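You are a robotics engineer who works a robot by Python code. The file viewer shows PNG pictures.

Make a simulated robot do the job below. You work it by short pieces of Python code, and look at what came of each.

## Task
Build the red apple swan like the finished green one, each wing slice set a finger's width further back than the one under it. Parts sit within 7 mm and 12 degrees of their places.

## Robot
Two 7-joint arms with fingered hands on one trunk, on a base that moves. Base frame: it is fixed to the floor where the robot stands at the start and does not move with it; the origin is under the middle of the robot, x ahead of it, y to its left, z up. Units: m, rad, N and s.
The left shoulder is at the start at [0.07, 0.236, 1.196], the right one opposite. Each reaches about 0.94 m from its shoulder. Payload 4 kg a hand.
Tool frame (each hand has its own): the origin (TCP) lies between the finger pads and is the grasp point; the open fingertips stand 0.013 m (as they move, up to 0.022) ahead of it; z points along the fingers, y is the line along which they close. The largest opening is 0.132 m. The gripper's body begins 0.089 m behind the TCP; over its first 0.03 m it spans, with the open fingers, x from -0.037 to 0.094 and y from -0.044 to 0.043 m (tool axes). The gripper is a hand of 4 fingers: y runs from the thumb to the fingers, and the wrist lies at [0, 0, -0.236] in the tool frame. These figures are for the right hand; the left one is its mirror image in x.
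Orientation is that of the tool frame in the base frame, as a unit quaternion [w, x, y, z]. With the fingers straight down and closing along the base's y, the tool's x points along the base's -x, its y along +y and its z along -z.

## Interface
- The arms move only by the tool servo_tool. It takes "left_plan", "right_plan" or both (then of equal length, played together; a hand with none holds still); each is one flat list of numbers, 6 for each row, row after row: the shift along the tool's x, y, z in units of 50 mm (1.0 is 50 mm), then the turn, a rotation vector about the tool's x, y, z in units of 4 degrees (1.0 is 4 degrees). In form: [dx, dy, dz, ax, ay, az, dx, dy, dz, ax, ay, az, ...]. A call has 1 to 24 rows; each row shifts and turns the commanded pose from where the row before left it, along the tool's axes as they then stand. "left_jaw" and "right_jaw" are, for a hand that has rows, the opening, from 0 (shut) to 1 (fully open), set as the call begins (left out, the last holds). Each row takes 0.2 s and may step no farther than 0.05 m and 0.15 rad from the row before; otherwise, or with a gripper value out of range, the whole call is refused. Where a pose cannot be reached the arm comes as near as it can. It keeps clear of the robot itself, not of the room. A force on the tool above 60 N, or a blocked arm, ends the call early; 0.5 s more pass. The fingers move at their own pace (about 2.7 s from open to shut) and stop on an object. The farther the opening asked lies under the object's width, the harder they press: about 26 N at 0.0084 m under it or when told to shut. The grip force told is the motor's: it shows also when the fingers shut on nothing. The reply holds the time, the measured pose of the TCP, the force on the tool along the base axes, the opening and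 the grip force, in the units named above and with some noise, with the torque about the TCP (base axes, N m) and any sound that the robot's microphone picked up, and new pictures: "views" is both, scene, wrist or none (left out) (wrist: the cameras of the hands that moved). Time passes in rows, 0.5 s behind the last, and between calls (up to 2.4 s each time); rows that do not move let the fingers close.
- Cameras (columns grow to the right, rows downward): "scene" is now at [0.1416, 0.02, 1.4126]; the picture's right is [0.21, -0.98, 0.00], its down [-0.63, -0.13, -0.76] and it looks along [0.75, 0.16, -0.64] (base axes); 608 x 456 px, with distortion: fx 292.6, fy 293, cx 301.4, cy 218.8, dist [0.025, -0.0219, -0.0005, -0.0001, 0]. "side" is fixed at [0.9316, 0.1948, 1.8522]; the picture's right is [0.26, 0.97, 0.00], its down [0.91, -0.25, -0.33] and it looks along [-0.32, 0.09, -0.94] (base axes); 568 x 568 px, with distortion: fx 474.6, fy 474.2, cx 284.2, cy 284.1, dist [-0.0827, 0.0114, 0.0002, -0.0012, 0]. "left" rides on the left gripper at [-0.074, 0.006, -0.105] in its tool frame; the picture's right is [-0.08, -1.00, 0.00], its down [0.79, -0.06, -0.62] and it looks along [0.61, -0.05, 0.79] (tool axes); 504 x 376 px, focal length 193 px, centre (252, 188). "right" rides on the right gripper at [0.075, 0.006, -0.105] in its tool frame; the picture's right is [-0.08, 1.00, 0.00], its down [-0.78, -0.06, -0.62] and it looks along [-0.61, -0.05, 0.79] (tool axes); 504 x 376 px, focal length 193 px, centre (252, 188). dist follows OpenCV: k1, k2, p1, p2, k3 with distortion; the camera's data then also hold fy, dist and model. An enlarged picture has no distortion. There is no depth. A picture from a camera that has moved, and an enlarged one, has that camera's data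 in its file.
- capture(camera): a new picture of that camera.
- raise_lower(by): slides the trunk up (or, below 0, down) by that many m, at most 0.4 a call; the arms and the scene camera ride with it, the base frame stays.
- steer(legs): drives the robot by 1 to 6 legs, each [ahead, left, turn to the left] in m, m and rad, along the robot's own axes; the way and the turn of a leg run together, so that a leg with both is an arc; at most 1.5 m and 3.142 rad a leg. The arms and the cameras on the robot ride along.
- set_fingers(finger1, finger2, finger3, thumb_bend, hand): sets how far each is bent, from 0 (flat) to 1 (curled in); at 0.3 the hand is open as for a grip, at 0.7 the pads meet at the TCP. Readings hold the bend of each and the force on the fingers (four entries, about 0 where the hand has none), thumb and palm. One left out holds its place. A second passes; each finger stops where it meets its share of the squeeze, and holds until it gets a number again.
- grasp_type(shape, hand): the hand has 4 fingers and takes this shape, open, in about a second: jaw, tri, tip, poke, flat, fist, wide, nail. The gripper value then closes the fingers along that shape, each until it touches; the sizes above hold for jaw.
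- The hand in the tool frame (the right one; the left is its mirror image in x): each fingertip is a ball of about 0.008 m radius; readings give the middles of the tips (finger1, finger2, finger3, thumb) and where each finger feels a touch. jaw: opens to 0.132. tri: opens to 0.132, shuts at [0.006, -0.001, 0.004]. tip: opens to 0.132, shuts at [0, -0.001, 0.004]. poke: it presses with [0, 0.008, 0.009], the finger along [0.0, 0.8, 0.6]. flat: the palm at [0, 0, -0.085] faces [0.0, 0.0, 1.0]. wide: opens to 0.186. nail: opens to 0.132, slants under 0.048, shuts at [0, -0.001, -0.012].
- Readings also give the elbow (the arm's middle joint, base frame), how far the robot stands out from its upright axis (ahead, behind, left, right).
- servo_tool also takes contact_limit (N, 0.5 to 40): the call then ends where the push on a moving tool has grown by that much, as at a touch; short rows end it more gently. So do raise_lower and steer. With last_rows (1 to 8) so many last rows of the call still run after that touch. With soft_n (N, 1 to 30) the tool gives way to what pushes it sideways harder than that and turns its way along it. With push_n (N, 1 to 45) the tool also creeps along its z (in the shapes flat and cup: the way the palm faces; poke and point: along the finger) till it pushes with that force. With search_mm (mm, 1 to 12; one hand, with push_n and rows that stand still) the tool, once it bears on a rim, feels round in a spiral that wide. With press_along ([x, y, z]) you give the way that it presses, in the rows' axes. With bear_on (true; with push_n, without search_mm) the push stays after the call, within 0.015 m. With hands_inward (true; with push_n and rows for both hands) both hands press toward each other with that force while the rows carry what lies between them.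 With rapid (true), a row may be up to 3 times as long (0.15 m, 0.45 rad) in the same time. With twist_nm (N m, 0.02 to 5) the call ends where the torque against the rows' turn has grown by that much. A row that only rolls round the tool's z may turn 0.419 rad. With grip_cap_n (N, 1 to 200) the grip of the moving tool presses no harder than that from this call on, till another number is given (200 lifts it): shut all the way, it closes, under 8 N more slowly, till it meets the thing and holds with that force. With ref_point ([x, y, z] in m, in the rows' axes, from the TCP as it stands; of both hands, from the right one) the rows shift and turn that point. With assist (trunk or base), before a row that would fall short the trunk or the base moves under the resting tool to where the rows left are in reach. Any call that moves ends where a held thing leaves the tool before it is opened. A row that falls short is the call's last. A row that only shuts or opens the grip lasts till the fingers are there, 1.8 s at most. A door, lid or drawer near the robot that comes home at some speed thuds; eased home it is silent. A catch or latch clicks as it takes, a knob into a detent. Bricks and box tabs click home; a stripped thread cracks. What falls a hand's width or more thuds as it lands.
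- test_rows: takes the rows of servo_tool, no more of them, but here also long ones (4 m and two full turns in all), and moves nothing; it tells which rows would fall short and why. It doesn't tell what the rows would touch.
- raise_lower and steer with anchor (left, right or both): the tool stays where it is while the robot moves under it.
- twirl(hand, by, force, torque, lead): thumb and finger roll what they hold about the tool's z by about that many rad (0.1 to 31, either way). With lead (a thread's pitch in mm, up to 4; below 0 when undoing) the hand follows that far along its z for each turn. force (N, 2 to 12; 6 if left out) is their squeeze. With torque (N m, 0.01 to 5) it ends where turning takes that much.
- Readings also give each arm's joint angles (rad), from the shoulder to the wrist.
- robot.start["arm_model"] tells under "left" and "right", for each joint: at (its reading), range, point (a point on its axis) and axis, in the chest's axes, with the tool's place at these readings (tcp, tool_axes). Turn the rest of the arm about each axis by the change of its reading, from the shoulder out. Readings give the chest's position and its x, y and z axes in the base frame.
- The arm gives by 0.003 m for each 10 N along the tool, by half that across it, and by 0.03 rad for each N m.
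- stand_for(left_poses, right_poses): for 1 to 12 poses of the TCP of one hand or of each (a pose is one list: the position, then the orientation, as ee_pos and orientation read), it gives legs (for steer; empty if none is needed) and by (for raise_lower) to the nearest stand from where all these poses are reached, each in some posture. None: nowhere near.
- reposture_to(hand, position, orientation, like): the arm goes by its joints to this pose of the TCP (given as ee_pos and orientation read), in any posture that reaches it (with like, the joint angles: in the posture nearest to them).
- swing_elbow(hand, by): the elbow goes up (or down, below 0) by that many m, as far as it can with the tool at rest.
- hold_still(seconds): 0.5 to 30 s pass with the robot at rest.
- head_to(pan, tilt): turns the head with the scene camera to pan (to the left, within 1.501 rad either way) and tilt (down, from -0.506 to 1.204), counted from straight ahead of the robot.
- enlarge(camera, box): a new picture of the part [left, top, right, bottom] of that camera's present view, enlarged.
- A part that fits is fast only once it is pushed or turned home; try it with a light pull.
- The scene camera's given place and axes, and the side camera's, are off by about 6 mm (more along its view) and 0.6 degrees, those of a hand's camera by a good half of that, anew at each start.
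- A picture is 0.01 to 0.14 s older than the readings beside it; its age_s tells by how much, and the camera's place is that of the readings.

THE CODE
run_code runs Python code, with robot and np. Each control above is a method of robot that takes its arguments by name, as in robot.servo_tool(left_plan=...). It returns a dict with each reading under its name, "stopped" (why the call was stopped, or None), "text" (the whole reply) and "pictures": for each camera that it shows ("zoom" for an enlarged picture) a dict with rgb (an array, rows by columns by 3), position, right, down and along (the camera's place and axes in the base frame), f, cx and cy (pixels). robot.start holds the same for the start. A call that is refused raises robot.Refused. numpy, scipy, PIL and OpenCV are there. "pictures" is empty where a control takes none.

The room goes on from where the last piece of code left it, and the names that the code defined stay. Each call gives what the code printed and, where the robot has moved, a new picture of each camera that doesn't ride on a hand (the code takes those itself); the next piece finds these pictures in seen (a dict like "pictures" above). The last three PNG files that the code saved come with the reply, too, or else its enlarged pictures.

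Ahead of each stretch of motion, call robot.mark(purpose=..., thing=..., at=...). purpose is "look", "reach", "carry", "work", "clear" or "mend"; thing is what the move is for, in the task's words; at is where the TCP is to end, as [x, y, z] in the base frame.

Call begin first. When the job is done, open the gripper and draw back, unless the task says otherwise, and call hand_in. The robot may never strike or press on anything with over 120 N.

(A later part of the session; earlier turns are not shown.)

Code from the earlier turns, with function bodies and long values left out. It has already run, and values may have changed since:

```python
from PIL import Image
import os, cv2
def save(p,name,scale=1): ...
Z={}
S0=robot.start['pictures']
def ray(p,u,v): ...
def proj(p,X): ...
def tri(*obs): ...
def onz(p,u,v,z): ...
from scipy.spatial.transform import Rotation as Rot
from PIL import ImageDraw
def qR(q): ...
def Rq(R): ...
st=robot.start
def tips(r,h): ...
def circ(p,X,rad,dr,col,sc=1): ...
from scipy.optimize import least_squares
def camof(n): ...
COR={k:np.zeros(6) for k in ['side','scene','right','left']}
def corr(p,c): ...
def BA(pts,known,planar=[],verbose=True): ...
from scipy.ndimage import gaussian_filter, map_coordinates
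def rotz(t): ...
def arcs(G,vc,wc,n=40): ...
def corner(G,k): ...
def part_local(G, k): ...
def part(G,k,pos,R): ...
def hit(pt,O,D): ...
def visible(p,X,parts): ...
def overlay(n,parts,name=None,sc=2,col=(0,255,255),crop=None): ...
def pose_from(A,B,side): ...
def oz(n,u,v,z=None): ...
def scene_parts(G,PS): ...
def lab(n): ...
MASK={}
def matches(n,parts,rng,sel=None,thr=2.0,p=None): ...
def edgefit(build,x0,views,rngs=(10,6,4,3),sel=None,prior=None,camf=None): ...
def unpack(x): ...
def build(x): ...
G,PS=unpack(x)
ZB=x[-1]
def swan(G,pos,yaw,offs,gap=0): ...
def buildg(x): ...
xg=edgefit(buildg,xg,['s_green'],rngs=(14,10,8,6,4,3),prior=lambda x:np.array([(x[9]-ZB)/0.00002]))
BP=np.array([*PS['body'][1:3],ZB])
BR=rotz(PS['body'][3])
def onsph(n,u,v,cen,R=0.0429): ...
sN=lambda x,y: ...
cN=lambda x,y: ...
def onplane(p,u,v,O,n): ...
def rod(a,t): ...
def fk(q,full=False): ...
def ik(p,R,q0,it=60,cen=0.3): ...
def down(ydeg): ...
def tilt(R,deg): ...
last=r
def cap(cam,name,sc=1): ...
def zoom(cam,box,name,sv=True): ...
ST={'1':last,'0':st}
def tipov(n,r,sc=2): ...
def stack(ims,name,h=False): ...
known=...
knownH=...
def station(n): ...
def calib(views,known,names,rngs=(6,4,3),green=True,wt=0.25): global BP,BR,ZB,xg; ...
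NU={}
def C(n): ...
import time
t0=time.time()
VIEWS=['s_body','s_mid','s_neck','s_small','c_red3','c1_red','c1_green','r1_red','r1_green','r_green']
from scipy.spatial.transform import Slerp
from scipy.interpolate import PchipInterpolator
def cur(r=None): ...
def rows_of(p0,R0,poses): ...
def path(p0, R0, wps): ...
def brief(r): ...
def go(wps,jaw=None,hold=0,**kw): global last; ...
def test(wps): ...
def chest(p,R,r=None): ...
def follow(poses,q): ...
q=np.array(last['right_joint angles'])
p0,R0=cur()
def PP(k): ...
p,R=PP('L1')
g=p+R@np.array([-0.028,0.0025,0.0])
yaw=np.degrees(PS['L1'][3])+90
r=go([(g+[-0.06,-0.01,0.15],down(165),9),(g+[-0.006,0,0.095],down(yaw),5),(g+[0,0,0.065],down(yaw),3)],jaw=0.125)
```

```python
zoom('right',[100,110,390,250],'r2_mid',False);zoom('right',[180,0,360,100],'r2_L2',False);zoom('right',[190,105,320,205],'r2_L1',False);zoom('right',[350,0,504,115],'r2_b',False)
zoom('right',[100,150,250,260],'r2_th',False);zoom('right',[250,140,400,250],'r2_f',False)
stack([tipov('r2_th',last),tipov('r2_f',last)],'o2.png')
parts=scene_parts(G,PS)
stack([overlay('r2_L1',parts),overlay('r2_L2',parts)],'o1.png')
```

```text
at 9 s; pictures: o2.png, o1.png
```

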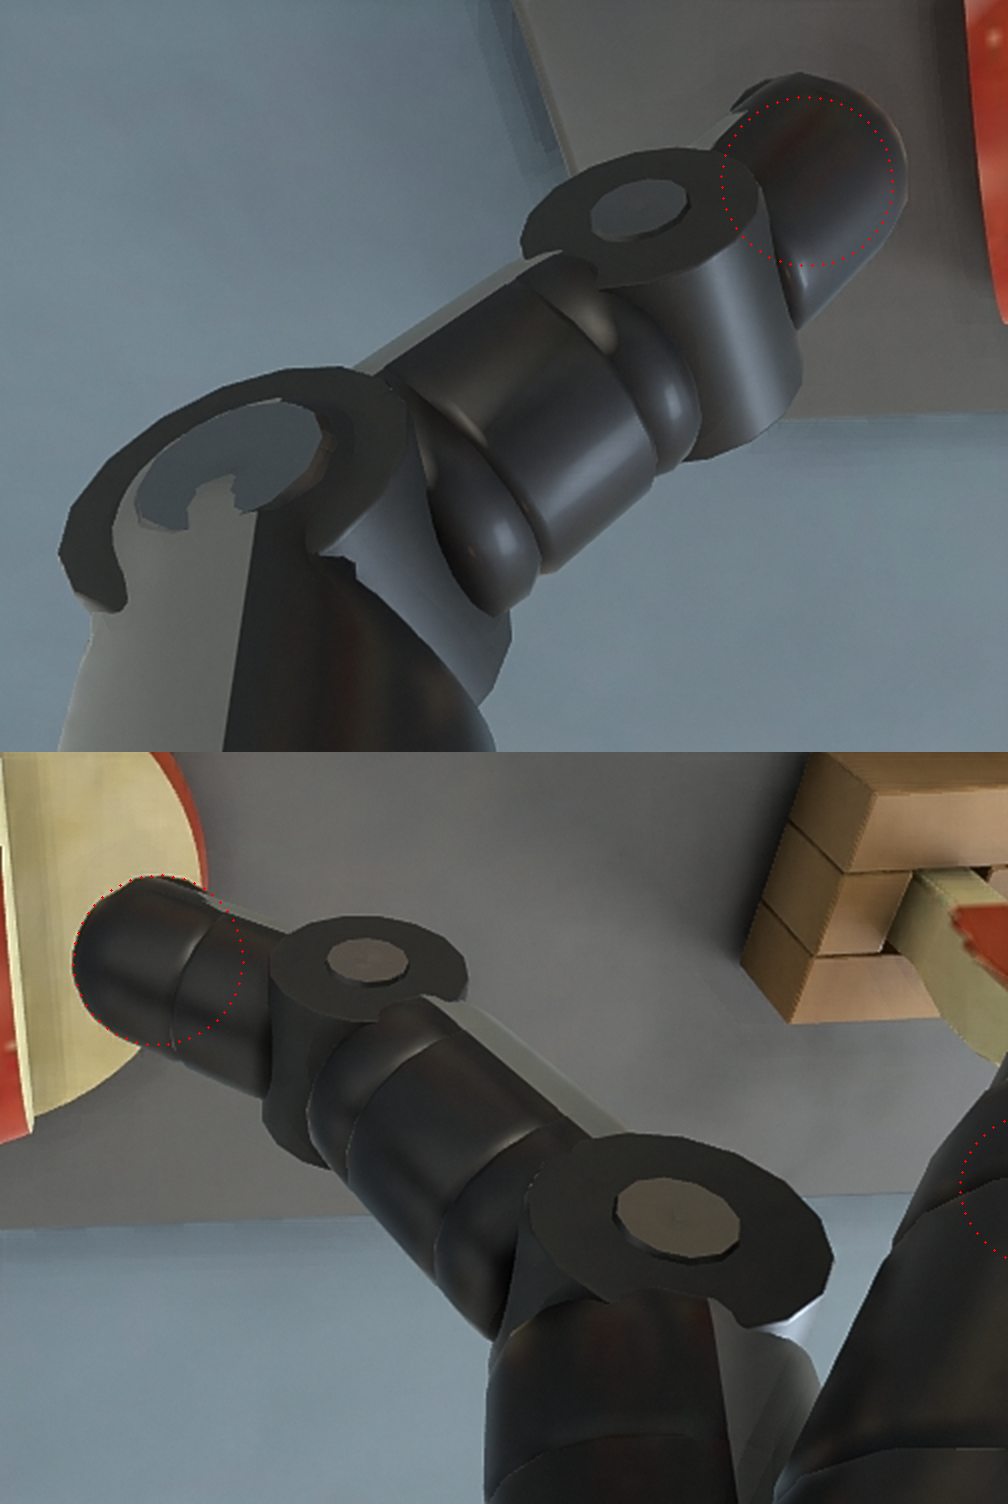

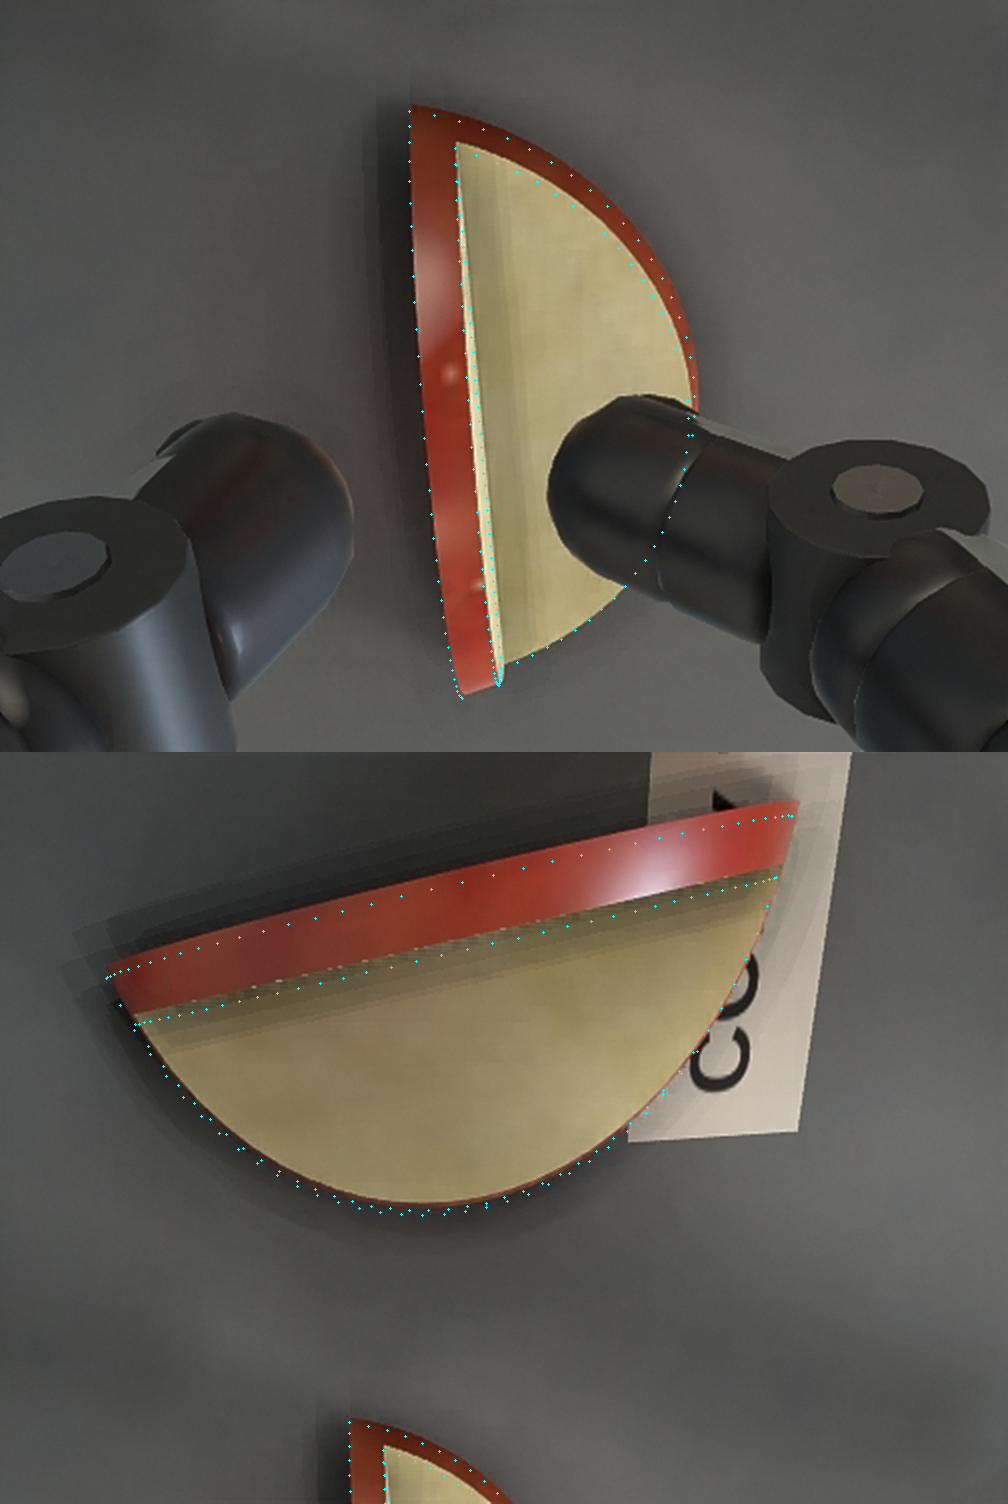

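```python
def handmask(n,thr=62):
    im=Z[n]['rgb'].astype(float);g=gaussian_filter(im.max(-1),1.5);m=g<thr
    m=cv2.morphologyEx(m.astype(np.uint8),cv2.MORPH_OPEN,np.ones((21,21)));MASK[n]=cv2.dilate(m,np.ones((15,15)))>0
handmask('r2_L1')
knownH+=[('r2_th',811/2,173/2,tips(last,'right')[3]),('r2_f',159/2,(961-752)/2,tips(last,'right')[1])]
VIEWS=['s_body','s_mid','s_small','c1_red','r1_red','r1_green','r2_L1','r2_L2','r2_b']
calib(VIEWS,known+knownH,list(PS),rngs=(10,4,3))
p0,R0=cur()
def toolpt(n,u,v,x): return (onplane(C(n),u,v,p0+R0[:,0]*x,R0[:,0])-p0)@R0*1000
for x in (0.010,0.0115):
    print('thumb DIP',toolpt('r2_th',320,105,x+.001),'PIP',toolpt('r2_th',115,230,x+.002),'finger DIP',toolpt('r2_f',184,104,x),'PIP',toolpt('r2_f',338,233,x+.001))
print('thumb outline',[toolpt('r2_th',u/2,v/2,0).round(1)[1:] for u,v in [(907,175),(800,73),(733,108),(880,110)]])
print('f DIP disc',[toolpt('r2_f',u/2,(v-752)/2,0.0095).round(1)[1:] for u,v in [(270,965),(368,916),(467,975),(368,1020)]])
print('t DIP disc',[toolpt('r2_th',u/2,v/2,0.0105).round(1)[1:] for u,v in [(522,235),(665,148),(760,195),(620,287)]])
```

```text
s_body 371 0.13; s_mid 591 0.11; s_small 678 0.21; c1_red 729 0.15; r1_red 737 0.16; r1_green 703 0.34; r2_L1 99 0.18; r2_L2 165 0.22; r2_b 38 0.18; 
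c_rh [-1.9 -0.1] c_rh [-1.4 -0.9] c_lh [-1.2  1.9] c_lh [-0.1  1.4] c_lh [0.5 1.9] c_lh [2.2 1.1] s_rh [1.8 2.6] s_rh [-0.6 -2.9] s_lh [-1.  -0.8] s_lh [-0.7  1.6] c1_h [-2.5 -0.1] c1_h [-1.1 -0.8] c1_h [-0.  -1.6] c1_h [ 2.4 -0. ] s1_h [ 0.6 -1.4] s1_h [1.2 0.7] s1_h [ 0.6 -0.5] r1_th [1.6 0.3] r1_f [-2.  -0.4] r1_f [ 1.  -0.6] r2_th [-0.4  2.3] r2_f [ 0.7 -2.1] 
side [ 0.0008 -0.      0.0013  0.0003 -0.0037  0.003 ]
scene [-0.0066 -0.0004  0.0029 -0.0055 -0.0031 -0.0129]
right [ 0.003   0.0026  0.0079 -0.0026 -0.0034  0.0013]
c [-0.0628  0.1148  0.0627 -1.3943 -0.5065 -1.2816]
c1 [ 0.0257 -0.1169 -0.0466  1.1412  0.3647  0.6883]
r1 [ 0.0537 -0.0989  0.031   0.4681 -0.2468  0.3018]
r2 [-0.0108  0.1366  0.0832 -0.8287 -0.2302 -0.1193]
ZB 0.835847056731912
body [0.6461 0.2396] 98.0
L1 [0.7659 0.3723] 99.3
L2 [0.7654 0.2698] 15.1
M1 [0.7486 0.2286] -149.6
M2 [0.8181 0.1837] -72.3
S1 [ 0.6979 -0.0634] -168.6
S2 [0.8384 0.0433] 9.8
thumb DIP [ 11.     -26.3939 -17.0708] PIP [ 12.     -46.2154 -42.9477] finger DIP [ 10.      31.5077 -12.6944] PIP [ 11.      42.9623 -43.6521]
thumb DIP [ 12.5    -25.4871 -19.2272] PIP [ 13.5    -44.762  -44.4501] finger DIP [ 11.5     30.9027 -14.9267] PIP [ 12.5     42.0456 -45.1096]
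thumb outline [array([-8.2,  1.6]), array([-21.2,  22.4]), array([-27.3,  16.1]), array([-11.8,  13.7])]
f DIP disc [array([ 24. , -11.7]), array([33.1, -5.4]), array([ 38.7, -14.9]), array([ 30., -20.])]
t DIP disc [array([-35.5, -18.7]), array([-26.6,  -7.5]), array([-17.3, -15.4]), array([-25.9, -26. ])]
at 9 s; pictures: none, as the robot has not moved
```

```python
PC=np.array([0,0,0.0037])
p,R=PP('L1');g=p+R@np.array([-0.0275,0.0025,0.0152]);Rg=tilt(down(np.degrees(PS['L1'][3])+90),-4.5);tg=g-Rg@PC;print(tg)
robot.mark(purpose='reach',thing='large red wing slice',at=[float(a) for a in tg])
r=go([(tg+[0,0,0.022],Rg,3),(tg,Rg,4)],contact_limit=4)
print('err',(cur()[0]-tg)*1000)
def relfit(views,k,pos,R,rngs=(8,5,3),others=[],dof6=True,w=(0.01,0.2)):
    def build(x): return [part(G,k,pos+x[:3],Rot.from_rotvec(x[3:]).as_matrix()@R)]+others
    pr=(lambda x:np.concatenate([x[:3]/w[0],x[3:]/w[1]])) if dof6 else (lambda x:np.array([x[2]/1e-5,x[3]/1e-4,x[4]/1e-4]))
    x=edgefit(build,np.zeros(6),views,rngs=rngs,sel=[0],prior=pr)
    return pos+x[:3],Rot.from_rotvec(x[3:]).as_matrix()@R
zoom('right',[185,105,335,215],'r3_a',False)
overlay('r3_a',scene_parts(G,PS),'o1.png')
```

```text
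[0.7682 0.3448 0.8547]
t 11.8 stop None p [0.7701 0.3456 0.8534] yaw 189.4 z [-0.0802 -0.008  -0.9967] F [0.7, -0.7, -0.1] w 0.0177 gf 0.0
  tips [0.0001, 0.0166, 0.0049] [-0.0001, -0.0175, 0.0024] ff [0.1, 0.1, 0.0, 0.0, 0.0, 0.1] q [1.84, 0.108, -2.239, 1.19, -1.077, 0.552, -0.314]
   ["right joints allow a turn about the tool's z of: [3.491, -2.967]"] []
err [ 1.8889  0.8046 -1.3357]
at 12 s; pictures: scene, side, o1.png
```

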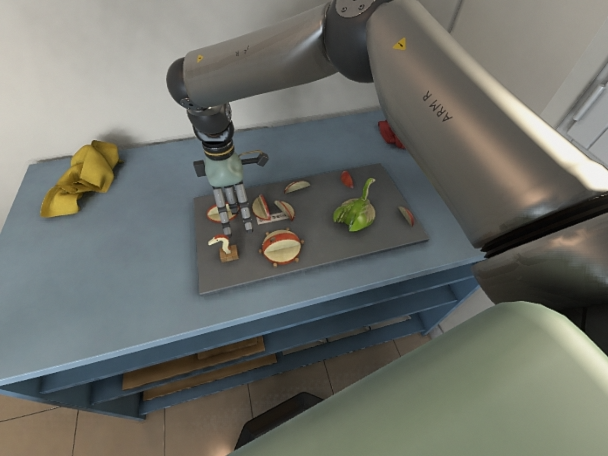

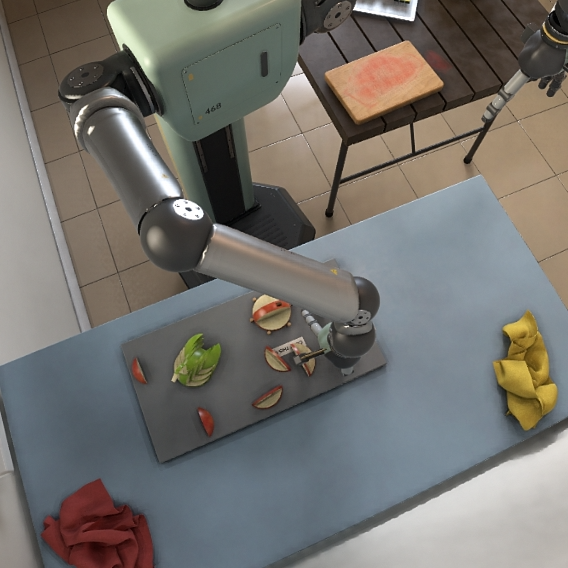

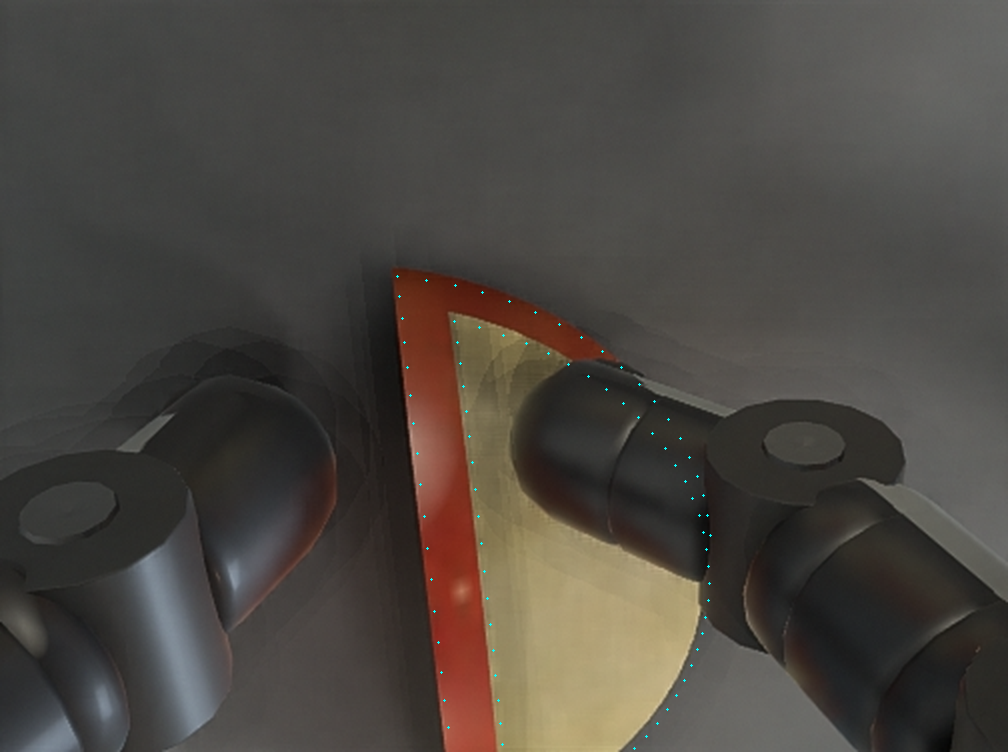

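```python
def camR(p):
    R=np.stack([p['right'],p['down'],p['along']],1);U,_,Vt=np.linalg.svd(R);return U@Vt
p0,R0=cur(st);MT=R0.T@(S0['right']['position']-p0);MR=R0.T@camR(S0['right']);print(MT,MR)
def toolof(n):
    p=Z[n];R=camR(p)@MR.T;return np.array(p['position'])-R@MT,R
print(toolof('r1'),cur(ST['1'])[0]);print(toolof('r2')[0],cur(ST['2'])[0]);print(toolof('r3_a')[0],cur()[0])
zoom('right',[170,105,370,265],'r3_b',False)
handmask('r3_a',50);handmask('r3_b',50)
def fingermask(n,r=None):
    # hide the gripper: dark, colourless areas near the projected finger links
    r=r or last;p=C(n);p0,R0=toolof(n);T=np.array(r['right_fingertips']);H,W=p['rgb'].shape[:2];m=np.zeros((H,W),np.uint8)
    for t,chain,rad in [(T[1],[[0,.015,-.0176],[0,.0264,-.048]],.0095),(T[3],[[0,-.009,-.0195],[0,-.0287,-.0455]],.0105)]:
        pts_=[t]+[t+np.array(c) for c in chain]
        for i,(a,b) in enumerate(zip(pts_[:-1],pts_[1:])):
            for s in np.linspace(0,1,8):
                X=p0+R0@(a+(b-a)*s);u=proj(p,X)[0];rr=(rad+0.004*min(1,i+s))*p['f']/((X-p['position'])@p['along']);cv2.circle(m,(int(u[0]),int(u[1])),int(rr)+2,1,-1)
    MASK[n]=m>0
fingermask('r3_a');fingermask('r3_b')
pp,RR=relfit(['r3_a','r3_b'],0,*PP('L1'));print(pp-PP('L1')[0],np.degrees(Rot.from_matrix(RR@PP('L1')[1].T).as_rotvec()))
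def tips_in(n,pp,RR,r=None):
    r=r or last;p0,R0=toolof(n);T=p0+np.array(r['right_fingertips'])[[1,3]]@R0.T;return (T-pp)@RR*1000
print(tips_in('r3_a',pp,RR))
overlay('r3_b',[part(G,0,pp,RR)],'o1.png')
```

```text
[ 0.0746  0.0035 -0.105 ] [[-0.0803 -0.7863 -0.6125]
 [ 0.9968 -0.0642 -0.0483]
 [-0.0014 -0.6144  0.789 ]]
(array([0.5601, 0.3156, 1.1149]), array([[-0.9502, -0.3115,  0.001 ],
       [-0.3115,  0.9502, -0.0028],
       [-0.0001, -0.003 , -1.    ]])) [0.5613 0.3143 1.1143]
[0.7637 0.3437 0.9009] [0.766  0.3445 0.902 ]
[0.7681 0.3429 0.8536] [0.7701 0.3456 0.8534]
n 143 median px 0.08 inl 1.0
[ 0.0005 -0.0006 -0.0009] [0.0293 0.1665 0.0728]
[[-28.8264  20.0543  15.034 ]
 [-28.5239 -14.1361  14.8707]]
at 12 s; pictures: o1.png
```

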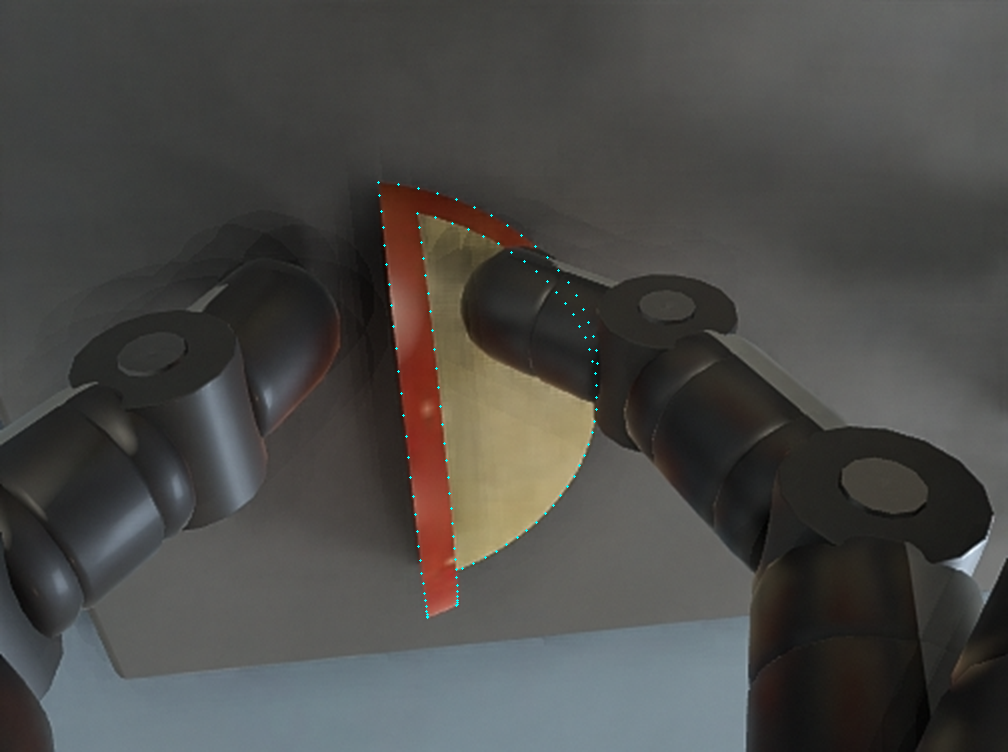

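```python
MT=np.array([0.075,0.006,-0.105]);ST['3']=last
Ms=[cur(ST[s])[1].T@camR(Z[n]) for s,n in [('0','r0'),('1','r1'),('2','r2'),('3','r3_a')]];MR=Rot.from_matrix(Ms).mean().as_matrix()
print([np.degrees(Rot.from_matrix(m@MR.T).as_rotvec()).round(2) for m in Ms])
def tipsC(n,r):
    p0,R0=toolof(n);return p0+np.array(r['right_fingertips'])@R0.T
knownH=[('r1_th',553/2,286/2,tipsC('r1',ST['1'])[3]),('r1_f',198/2,(1090-752)/2,tipsC('r1',ST['1'])[1]),('r1_f',730/2,(915-752)/2,tipsC('r1',ST['1'])[0]),
('r2_th',811/2,173/2,tipsC('r2',ST['2'])[3]),('r2_f',159/2,(961-752)/2,tipsC('r2',ST['2'])[1])]
VIEWS=['s_body','s_mid','s_small','c1_red','r1_red','r1_green','r2_L1','r2_L2','r2_b','r3_b']
calib(VIEWS,known+knownH*2,list(PS),rngs=(8,4,3))
pp,RR=relfit(['r3_a','r3_b'],0,*PP('L1'));print(pp-PP('L1')[0]);print(tips_in('r3_a',pp,RR))
def tipov(n,r=None,sc=2,im=None):
    r=r or last;p=C(n)
    if im is None: im=Image.fromarray(p['rgb']);im=im.resize((im.width*sc,im.height*sc),Image.LANCZOS)
    dr=ImageDraw.Draw(im);O=p['position']
    for X,rad in zip((tipsC(n,r) if n[0]=='r' else tips(r,'right'))[[1,3]],(0.008,0.0092)):
        d=X-O;d/=np.linalg.norm(d);e1=np.cross(d,[0.3,0.5,0.8]);e1/=np.linalg.norm(e1);e2=np.cross(d,e1);t=np.linspace(0,2*np.pi,50)[:,None]
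        for x,y in proj(p,X+rad*(np.cos(t)*e1+np.sin(t)*e2))*sc: dr.ellipse([x-1,y-1,x+1,y+1],fill='red')
    return im
tipov('r3_a',im=overlay('r3_a',[part(G,0,pp,RR)])).save('o1.png')
```

```text
[array([-0.02,  0.14,  0.16]), array([ 0.06,  0.01, -0.05]), array([-0.  , -0.04, -0.07]), array([-0.04, -0.11, -0.04])]
s_body 371 0.16; s_mid 591 0.14; s_small 676 0.21; c1_red 729 0.17; r1_red 737 0.21; r1_green 700 0.38; r2_L1 99 0.14; r2_L2 166 0.26; r2_b 39 0.18; r3_b 84 0.42; 
c_rh [-1.6 -0.2] c_rh [-1.8 -1.1] c_lh [-1.4  1.9] c_lh [-0.3  1.4] c_lh [0.3 2. ] c_lh [2.3 1.2] s_rh [2.9 2.8] s_rh [ 1.1 -2.3] s_lh [-0.6 -1.3] s_lh [-0.4  0.6] c1_h [-2.7 -0. ] c1_h [-1.5 -0.7] c1_h [-0.4 -1.5] c1_h [2.  0.2] s1_h [ 1.  -2.1] s1_h [1.6 0.1] s1_h [ 1.4 -0.9] r1_th [-1.3  1.5] r1_f [-2.7 -0.5] r1_f [ 0.7 -0.9] r2_th [1.6 1.2] r2_f [ 0.9 -3.2] r1_th [-1.3  1.5] r1_f [-2.7 -0.5] r1_f [ 0.7 -0.9] r2_th [1.6 1.2] r2_f [ 0.9 -3.2] 
side [ 0.0013 -0.0009  0.0005 -0.0011 -0.0047  0.0038]
scene [-0.0072 -0.0002  0.0025 -0.0049 -0.0016 -0.0129]
right [ 0.0024  0.0021  0.0075 -0.0032 -0.0023  0.0012]
c [-0.0785  0.1154  0.0607 -1.3907 -0.8261 -1.3858]
c1 [ 0.0382 -0.1165 -0.0464  1.1638  0.7542  0.792 ]
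r1 [-0.3012  0.0026  0.0074  0.0748 -0.9253  0.2961]
r2 [ 0.0122 -0.0656  0.1073 -0.1429 -0.4829 -0.057 ]
r3 [ 0.3241  0.0939 -0.0065 -0.3829  1.0783 -0.0665]
ZB 0.835602441768962
body [0.6464 0.2389] 98.0
L1 [0.7664 0.3715] 99.4
L2 [0.7659 0.269 ] 15.1
M1 [0.749  0.2278] -149.7
M2 [0.8186 0.1828] -72.3
S1 [ 0.6981 -0.0646] -168.7
S2 [0.8388 0.0423] 9.8
n 143 median px 0.08 inl 1.0
[-0.     -0.0003 -0.0004]
[[-28.1809  17.3747  14.4651]
 [-28.0118 -16.8168  14.3401]]
at 12 s; pictures: o1.png
```

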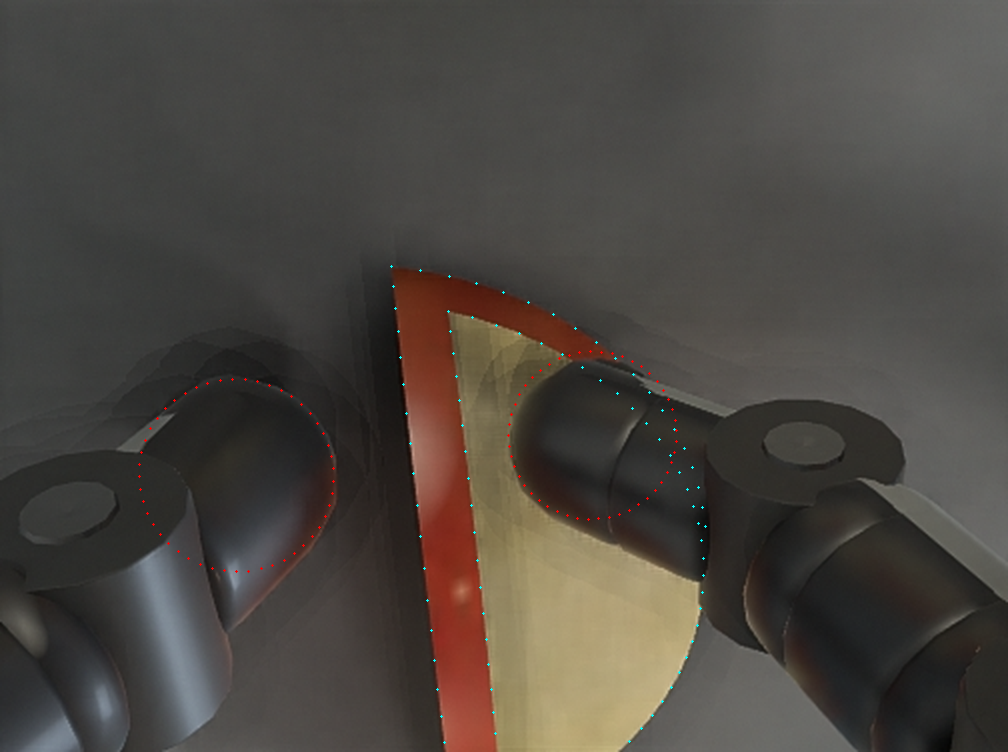

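```python
def now():
    Z['r_now']=robot.capture(camera='right')['pictures']['right'];return toolof('r_now')
def go(wps,jaw=None,hold=0,**kw):
    global last
    p0,R0=now();rows=(rows_of(p0,R0,path(p0,R0,wps)) if wps else [])+[0.0]*6*hold
    if jaw is not None: kw['right_jaw']=float(jaw)
    last=robot.servo_tool(right_plan=rows,**kw);brief(last)
    if wps: 
        p1,R1=now();print('  err mm',((p1-wps[-1][0])*1000).round(1),'deg',np.degrees(Rot.from_matrix(R1@wps[-1][1].T).as_rotvec()).round(2))
    return last
def test(wps):
    p0,R0=now();print(robot.test_rows(right_plan=rows_of(p0,R0,path(p0,R0,wps)))['text'])
p0,R0=now()
r=go([(p0+RR@np.array([0,0.0016,0.0002]),R0,1)],jaw=0,hold=5,grip_cap_n=6)
NS=4
def look(box=(170,105,370,265)):
    global NS
    NS+=1;n=f'r{NS}_a';zoom('right',box,n,False);fingermask(n);ST[str(NS)]=last;return n
n=look();pp2,RR2=relfit([n],0,pp,RR);print((pp2-pp)*1000,np.degrees(Rot.from_matrix(RR.T@RR2).as_rotvec()));print(tips_in(n,pp2,RR2))
tipov(n,im=overlay(n,[part(G,0,pp2,RR2)])).save('o1.png')
```

```text
t 13.4 stop None p [0.7677 0.3439 0.8532] yaw 189.5 z [-0.0801 -0.0081 -0.9968] F [0.1, -0.1, 0.7] w 0.0015 gf 6.3
  tips [0.0003, 0.007, 0.0049] [0.0003, -0.0112, 0.0029] ff [0.0, 5.2, 0.0, 0.0, 5.2, 0.0] q [1.84, 0.112, -2.236, 1.199, -1.077, 0.546, -0.309]
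   ["right joints allow a turn about the tool's z of: [3.491, -2.967]"] ['right_touch: [-, [-0.0002, 0.0004, 0.0044], -, [-0.0004, -0.0022, 0.0035]]']
  err mm [ 0.6  0.5 -0.2] deg [-0.07 -0.04 -0.13]
n 75 median px 0.21 inl 0.99
[ 0.8358  6.5857 -8.8077] [-0.7951 -5.2848  0.2716]
[[-32.0674  10.4805  25.7477]
 [-32.1703  -7.8253  26.107 ]]
at 13 s; pictures: scene, side, o1.png
```

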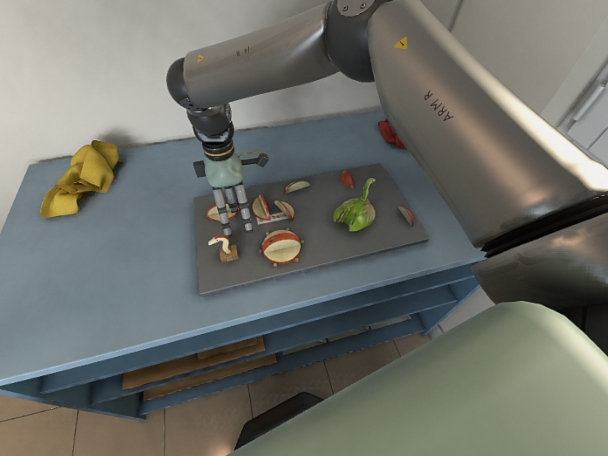

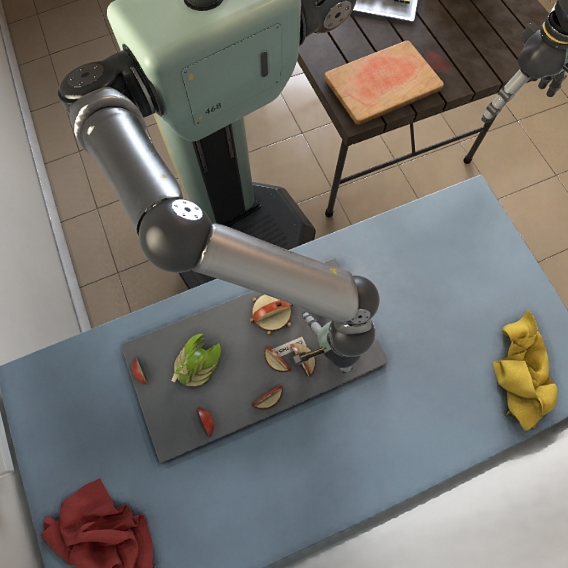

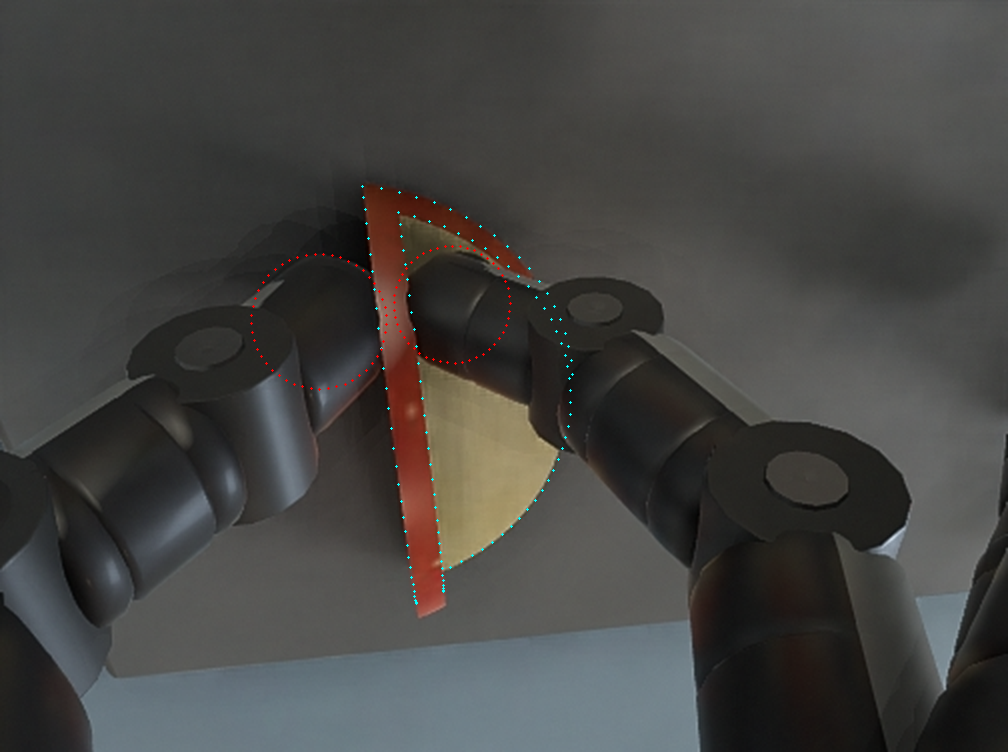

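```python
p0,R0=now();INH=(R0.T@(pp-p0),R0.T@RR)
robot.mark(purpose='carry',thing='large red wing slice',at=[0.641,0.191,0.864])
r=go([(p0+[0,0,0.008],R0,2),(p0+[0,-0.002,0.030],R0,3)])
n=look();p1,R1=toolof(n)
tipov(n,im=overlay(n,[part(G,0,p1+R1@INH[0],R1@INH[1])])).save('o1.png')
zoom('scene',[190,160,290,235],'c6_a')
```

```text
t 14.8 stop None p [0.7669 0.3421 0.8852] yaw 189.5 z [-0.0801 -0.0081 -0.9968] F [0.8, 0.6, 0.2] w 0.0012 gf 5.3
  tips [0.0003, 0.007, 0.0049] [0.0005, -0.01, 0.0035] ff [0.0, 5.1, 0.0, 0.0, 5.1, 0.0] q [1.895, 0.127, -2.217, 1.227, -1.115, 0.576, -0.314]
   ["right joints allow a turn about the tool's z of: [3.491, -2.967]"] ['right_touch: [-, [-0.0005, 0.0012, 0.0035], -, [-0.0001, -0.003, 0.0039]]']
  err mm [-1.7 -0.8  2.1] deg [ 0.1  -0.22  0.19]
at 15 s; pictures: scene, side, o1.png, c6_a.png
```

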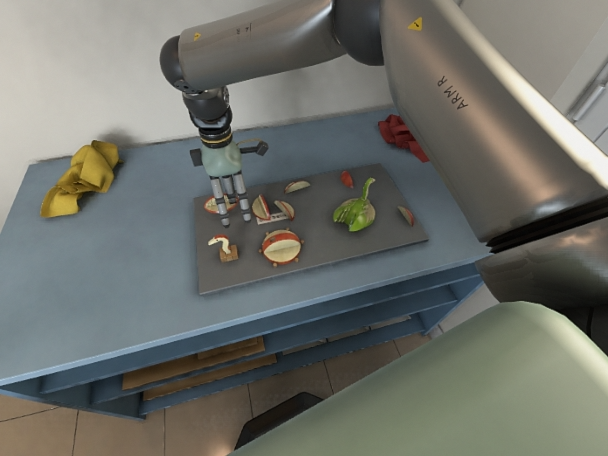

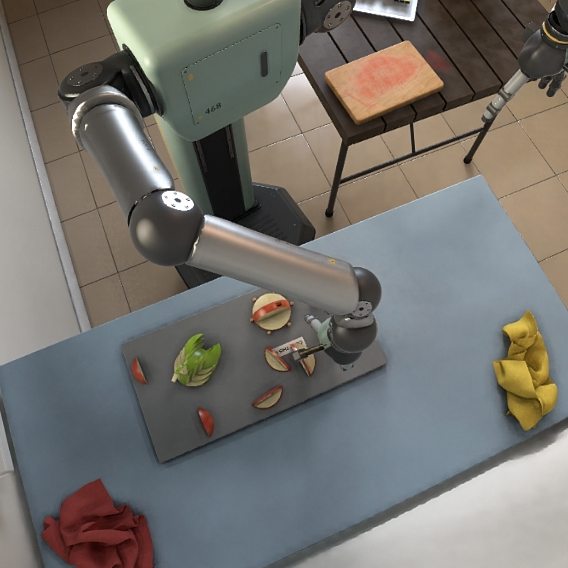

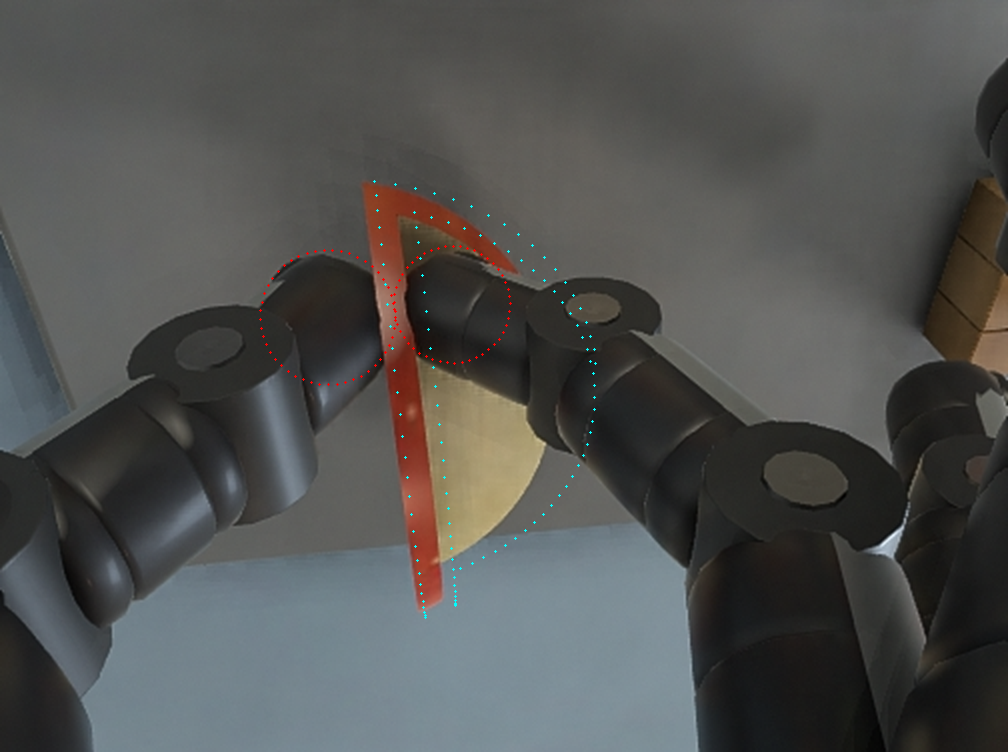

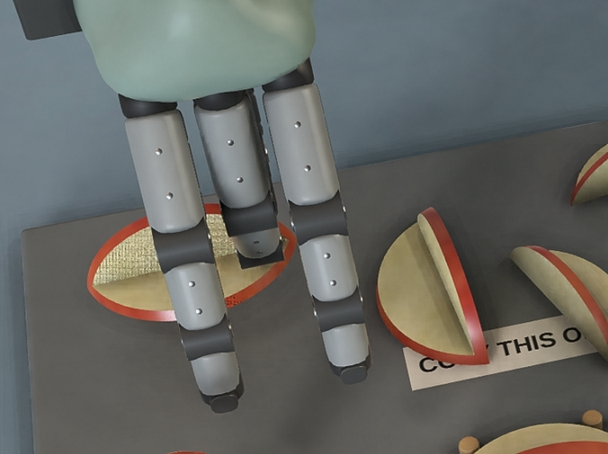

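```python
print(now()[0],p1)
def greymask(n):
    # hide gripper pixels (grey or black) that lie on top of the part: keep only edges with apple colour on one side
    I=cv2.cvtColor(Z[n]['rgb'],cv2.COLOR_RGB2LAB).astype(float);ch=gaussian_filter(np.hypot(I[...,1]-128,I[...,2]-128),1)
    return ch>14
def handpts(p0,R0,r=None):
    r=r or last;T=np.array(r['right_fingertips']);out=[]
    for t,ch,rad in [(T[1],[T[1]+[0,.0165,-.016],[0,.039,-.042],[0,.032,-.085]],.0095),(T[3],[T[3]+[0,-.0105,-.0185],[0,-.042,-.042],[0,-.032,-.085]],.0108),
                     (T[0],[T[0]+[0,-.0135,-.016],[.023,.066,-.05],[.023,.032,-.085]],.0105),(T[2],[T[2]+[0,-.0135,-.016],[-.023,.066,-.05],[-.023,.032,-.085]],.0105)]:
        q=[t]+[np.array(c) for c in ch]
        for i,(a,b) in enumerate(zip(q[:-1],q[1:])):
            for s in np.linspace(0,1,7): out.append((p0+R0@(a+(b-a)*s),rad+0.003*min(1,i+s)))
    for c in [(0,0,-.125,.046),(0,0,-.17,.04),(0,0,-.22,.045)]: out.append((p0+R0@np.array(c[:3]),c[3]))
    return out
def fingermask(n,r=None):
    p=C(n);p0,R0=toolof(n) if n[0]=='r' else now();H,W=p['rgb'].shape[:2];m=np.zeros((H,W),np.uint8)
    for X,rad in handpts(p0,R0,r):
        d=(X-p['position'])@p['along']
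        if d<0.03 or (n[0]=='r' and rad>0.02): continue
        u=proj(p,X)[0];cv2.circle(m,(int(u[0]),int(u[1])),int(rad*p['f']/d)+1,1,-1)
    MASK[n]=m>0
def relfit(views,k,pos,R,rngs=(8,5,3),others=[],w=(0.003,0.06),piv=None,flat=False,keys=[]):
    piv=pos if piv is None else piv;ex=[n for n in views if n[0]!=views[0][0]]
    def pose(x):
        dR=Rot.from_rotvec(x[3:6]).as_matrix();return piv+x[:3]+dR@(pos-piv),dR@R
    def build(x): return [part(G,k,*pose(x))]+others
    def camf(x,n):
        p=C(n)
        if n in ex: i=6+3*ex.index(n);p['position']=p['position']+x[i:i+3]
        return p
    def pr(x):
        r=[x[:3]/w[0],x[3:6]/w[1],x[6:]/0.001]
        if flat: r.append(np.array([x[2]/0.0005,x[3]/0.002,x[4]/0.002]))
        return np.concatenate(r)
    x=edgefit(build,np.zeros(6+3*len(ex)),views,rngs=rngs,sel=[0],prior=pr,camf=camf)
    if ex: print('  view shifts mm',(x[6:]*1000).round(1))
    global LASTSH;LASTSH={n:x[6+3*i:9+3*i] for i,n in enumerate(ex)}
    return pose(x)
def eul(R,R0): return np.degrees(Rot.from_matrix(R0.T@R).as_rotvec()).round(1)
fingermask('c6_a');fingermask(n)
pe,Re=p1+R1@(INH[0]+[0,-0.0016,0]),R1@INH[1]
pp2,RR2=relfit([n,'c6_a'],0,pe,Re,piv=p1+R1@PC,w=(0.001,0.1));print((pp2-pe)*1000,eul(RR2,Re),tips_in(n,pp2,RR2))
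def ov2(views,parts,name='o1.png',sc=2):
    ims=[]
    for v in views:
        sh=LASTSH.get(v,np.zeros(3));ps=[dict(q,cur=[c-sh for c in q['cur']],cen=q['cen']-sh) for q in parts];ims.append(overlay(v,ps,sc=sc))
    stack(ims,name)
ov2([n,'c6_a'],[part(G,0,pp2,RR2)])
```

```text
[0.768  0.3409 0.8853] [0.768  0.3409 0.8853]
n 135 median px 0.52 inl 0.84
  view shifts mm [-41.6  -5.2  32.6]
[ -1.2352   8.9955 -13.5763] [-0.6 -3.5  0.4] [[-35.2203  10.533   29.7658]
 [-35.5942  -6.5214  29.6902]]
at 15 s; pictures: o1.png
```

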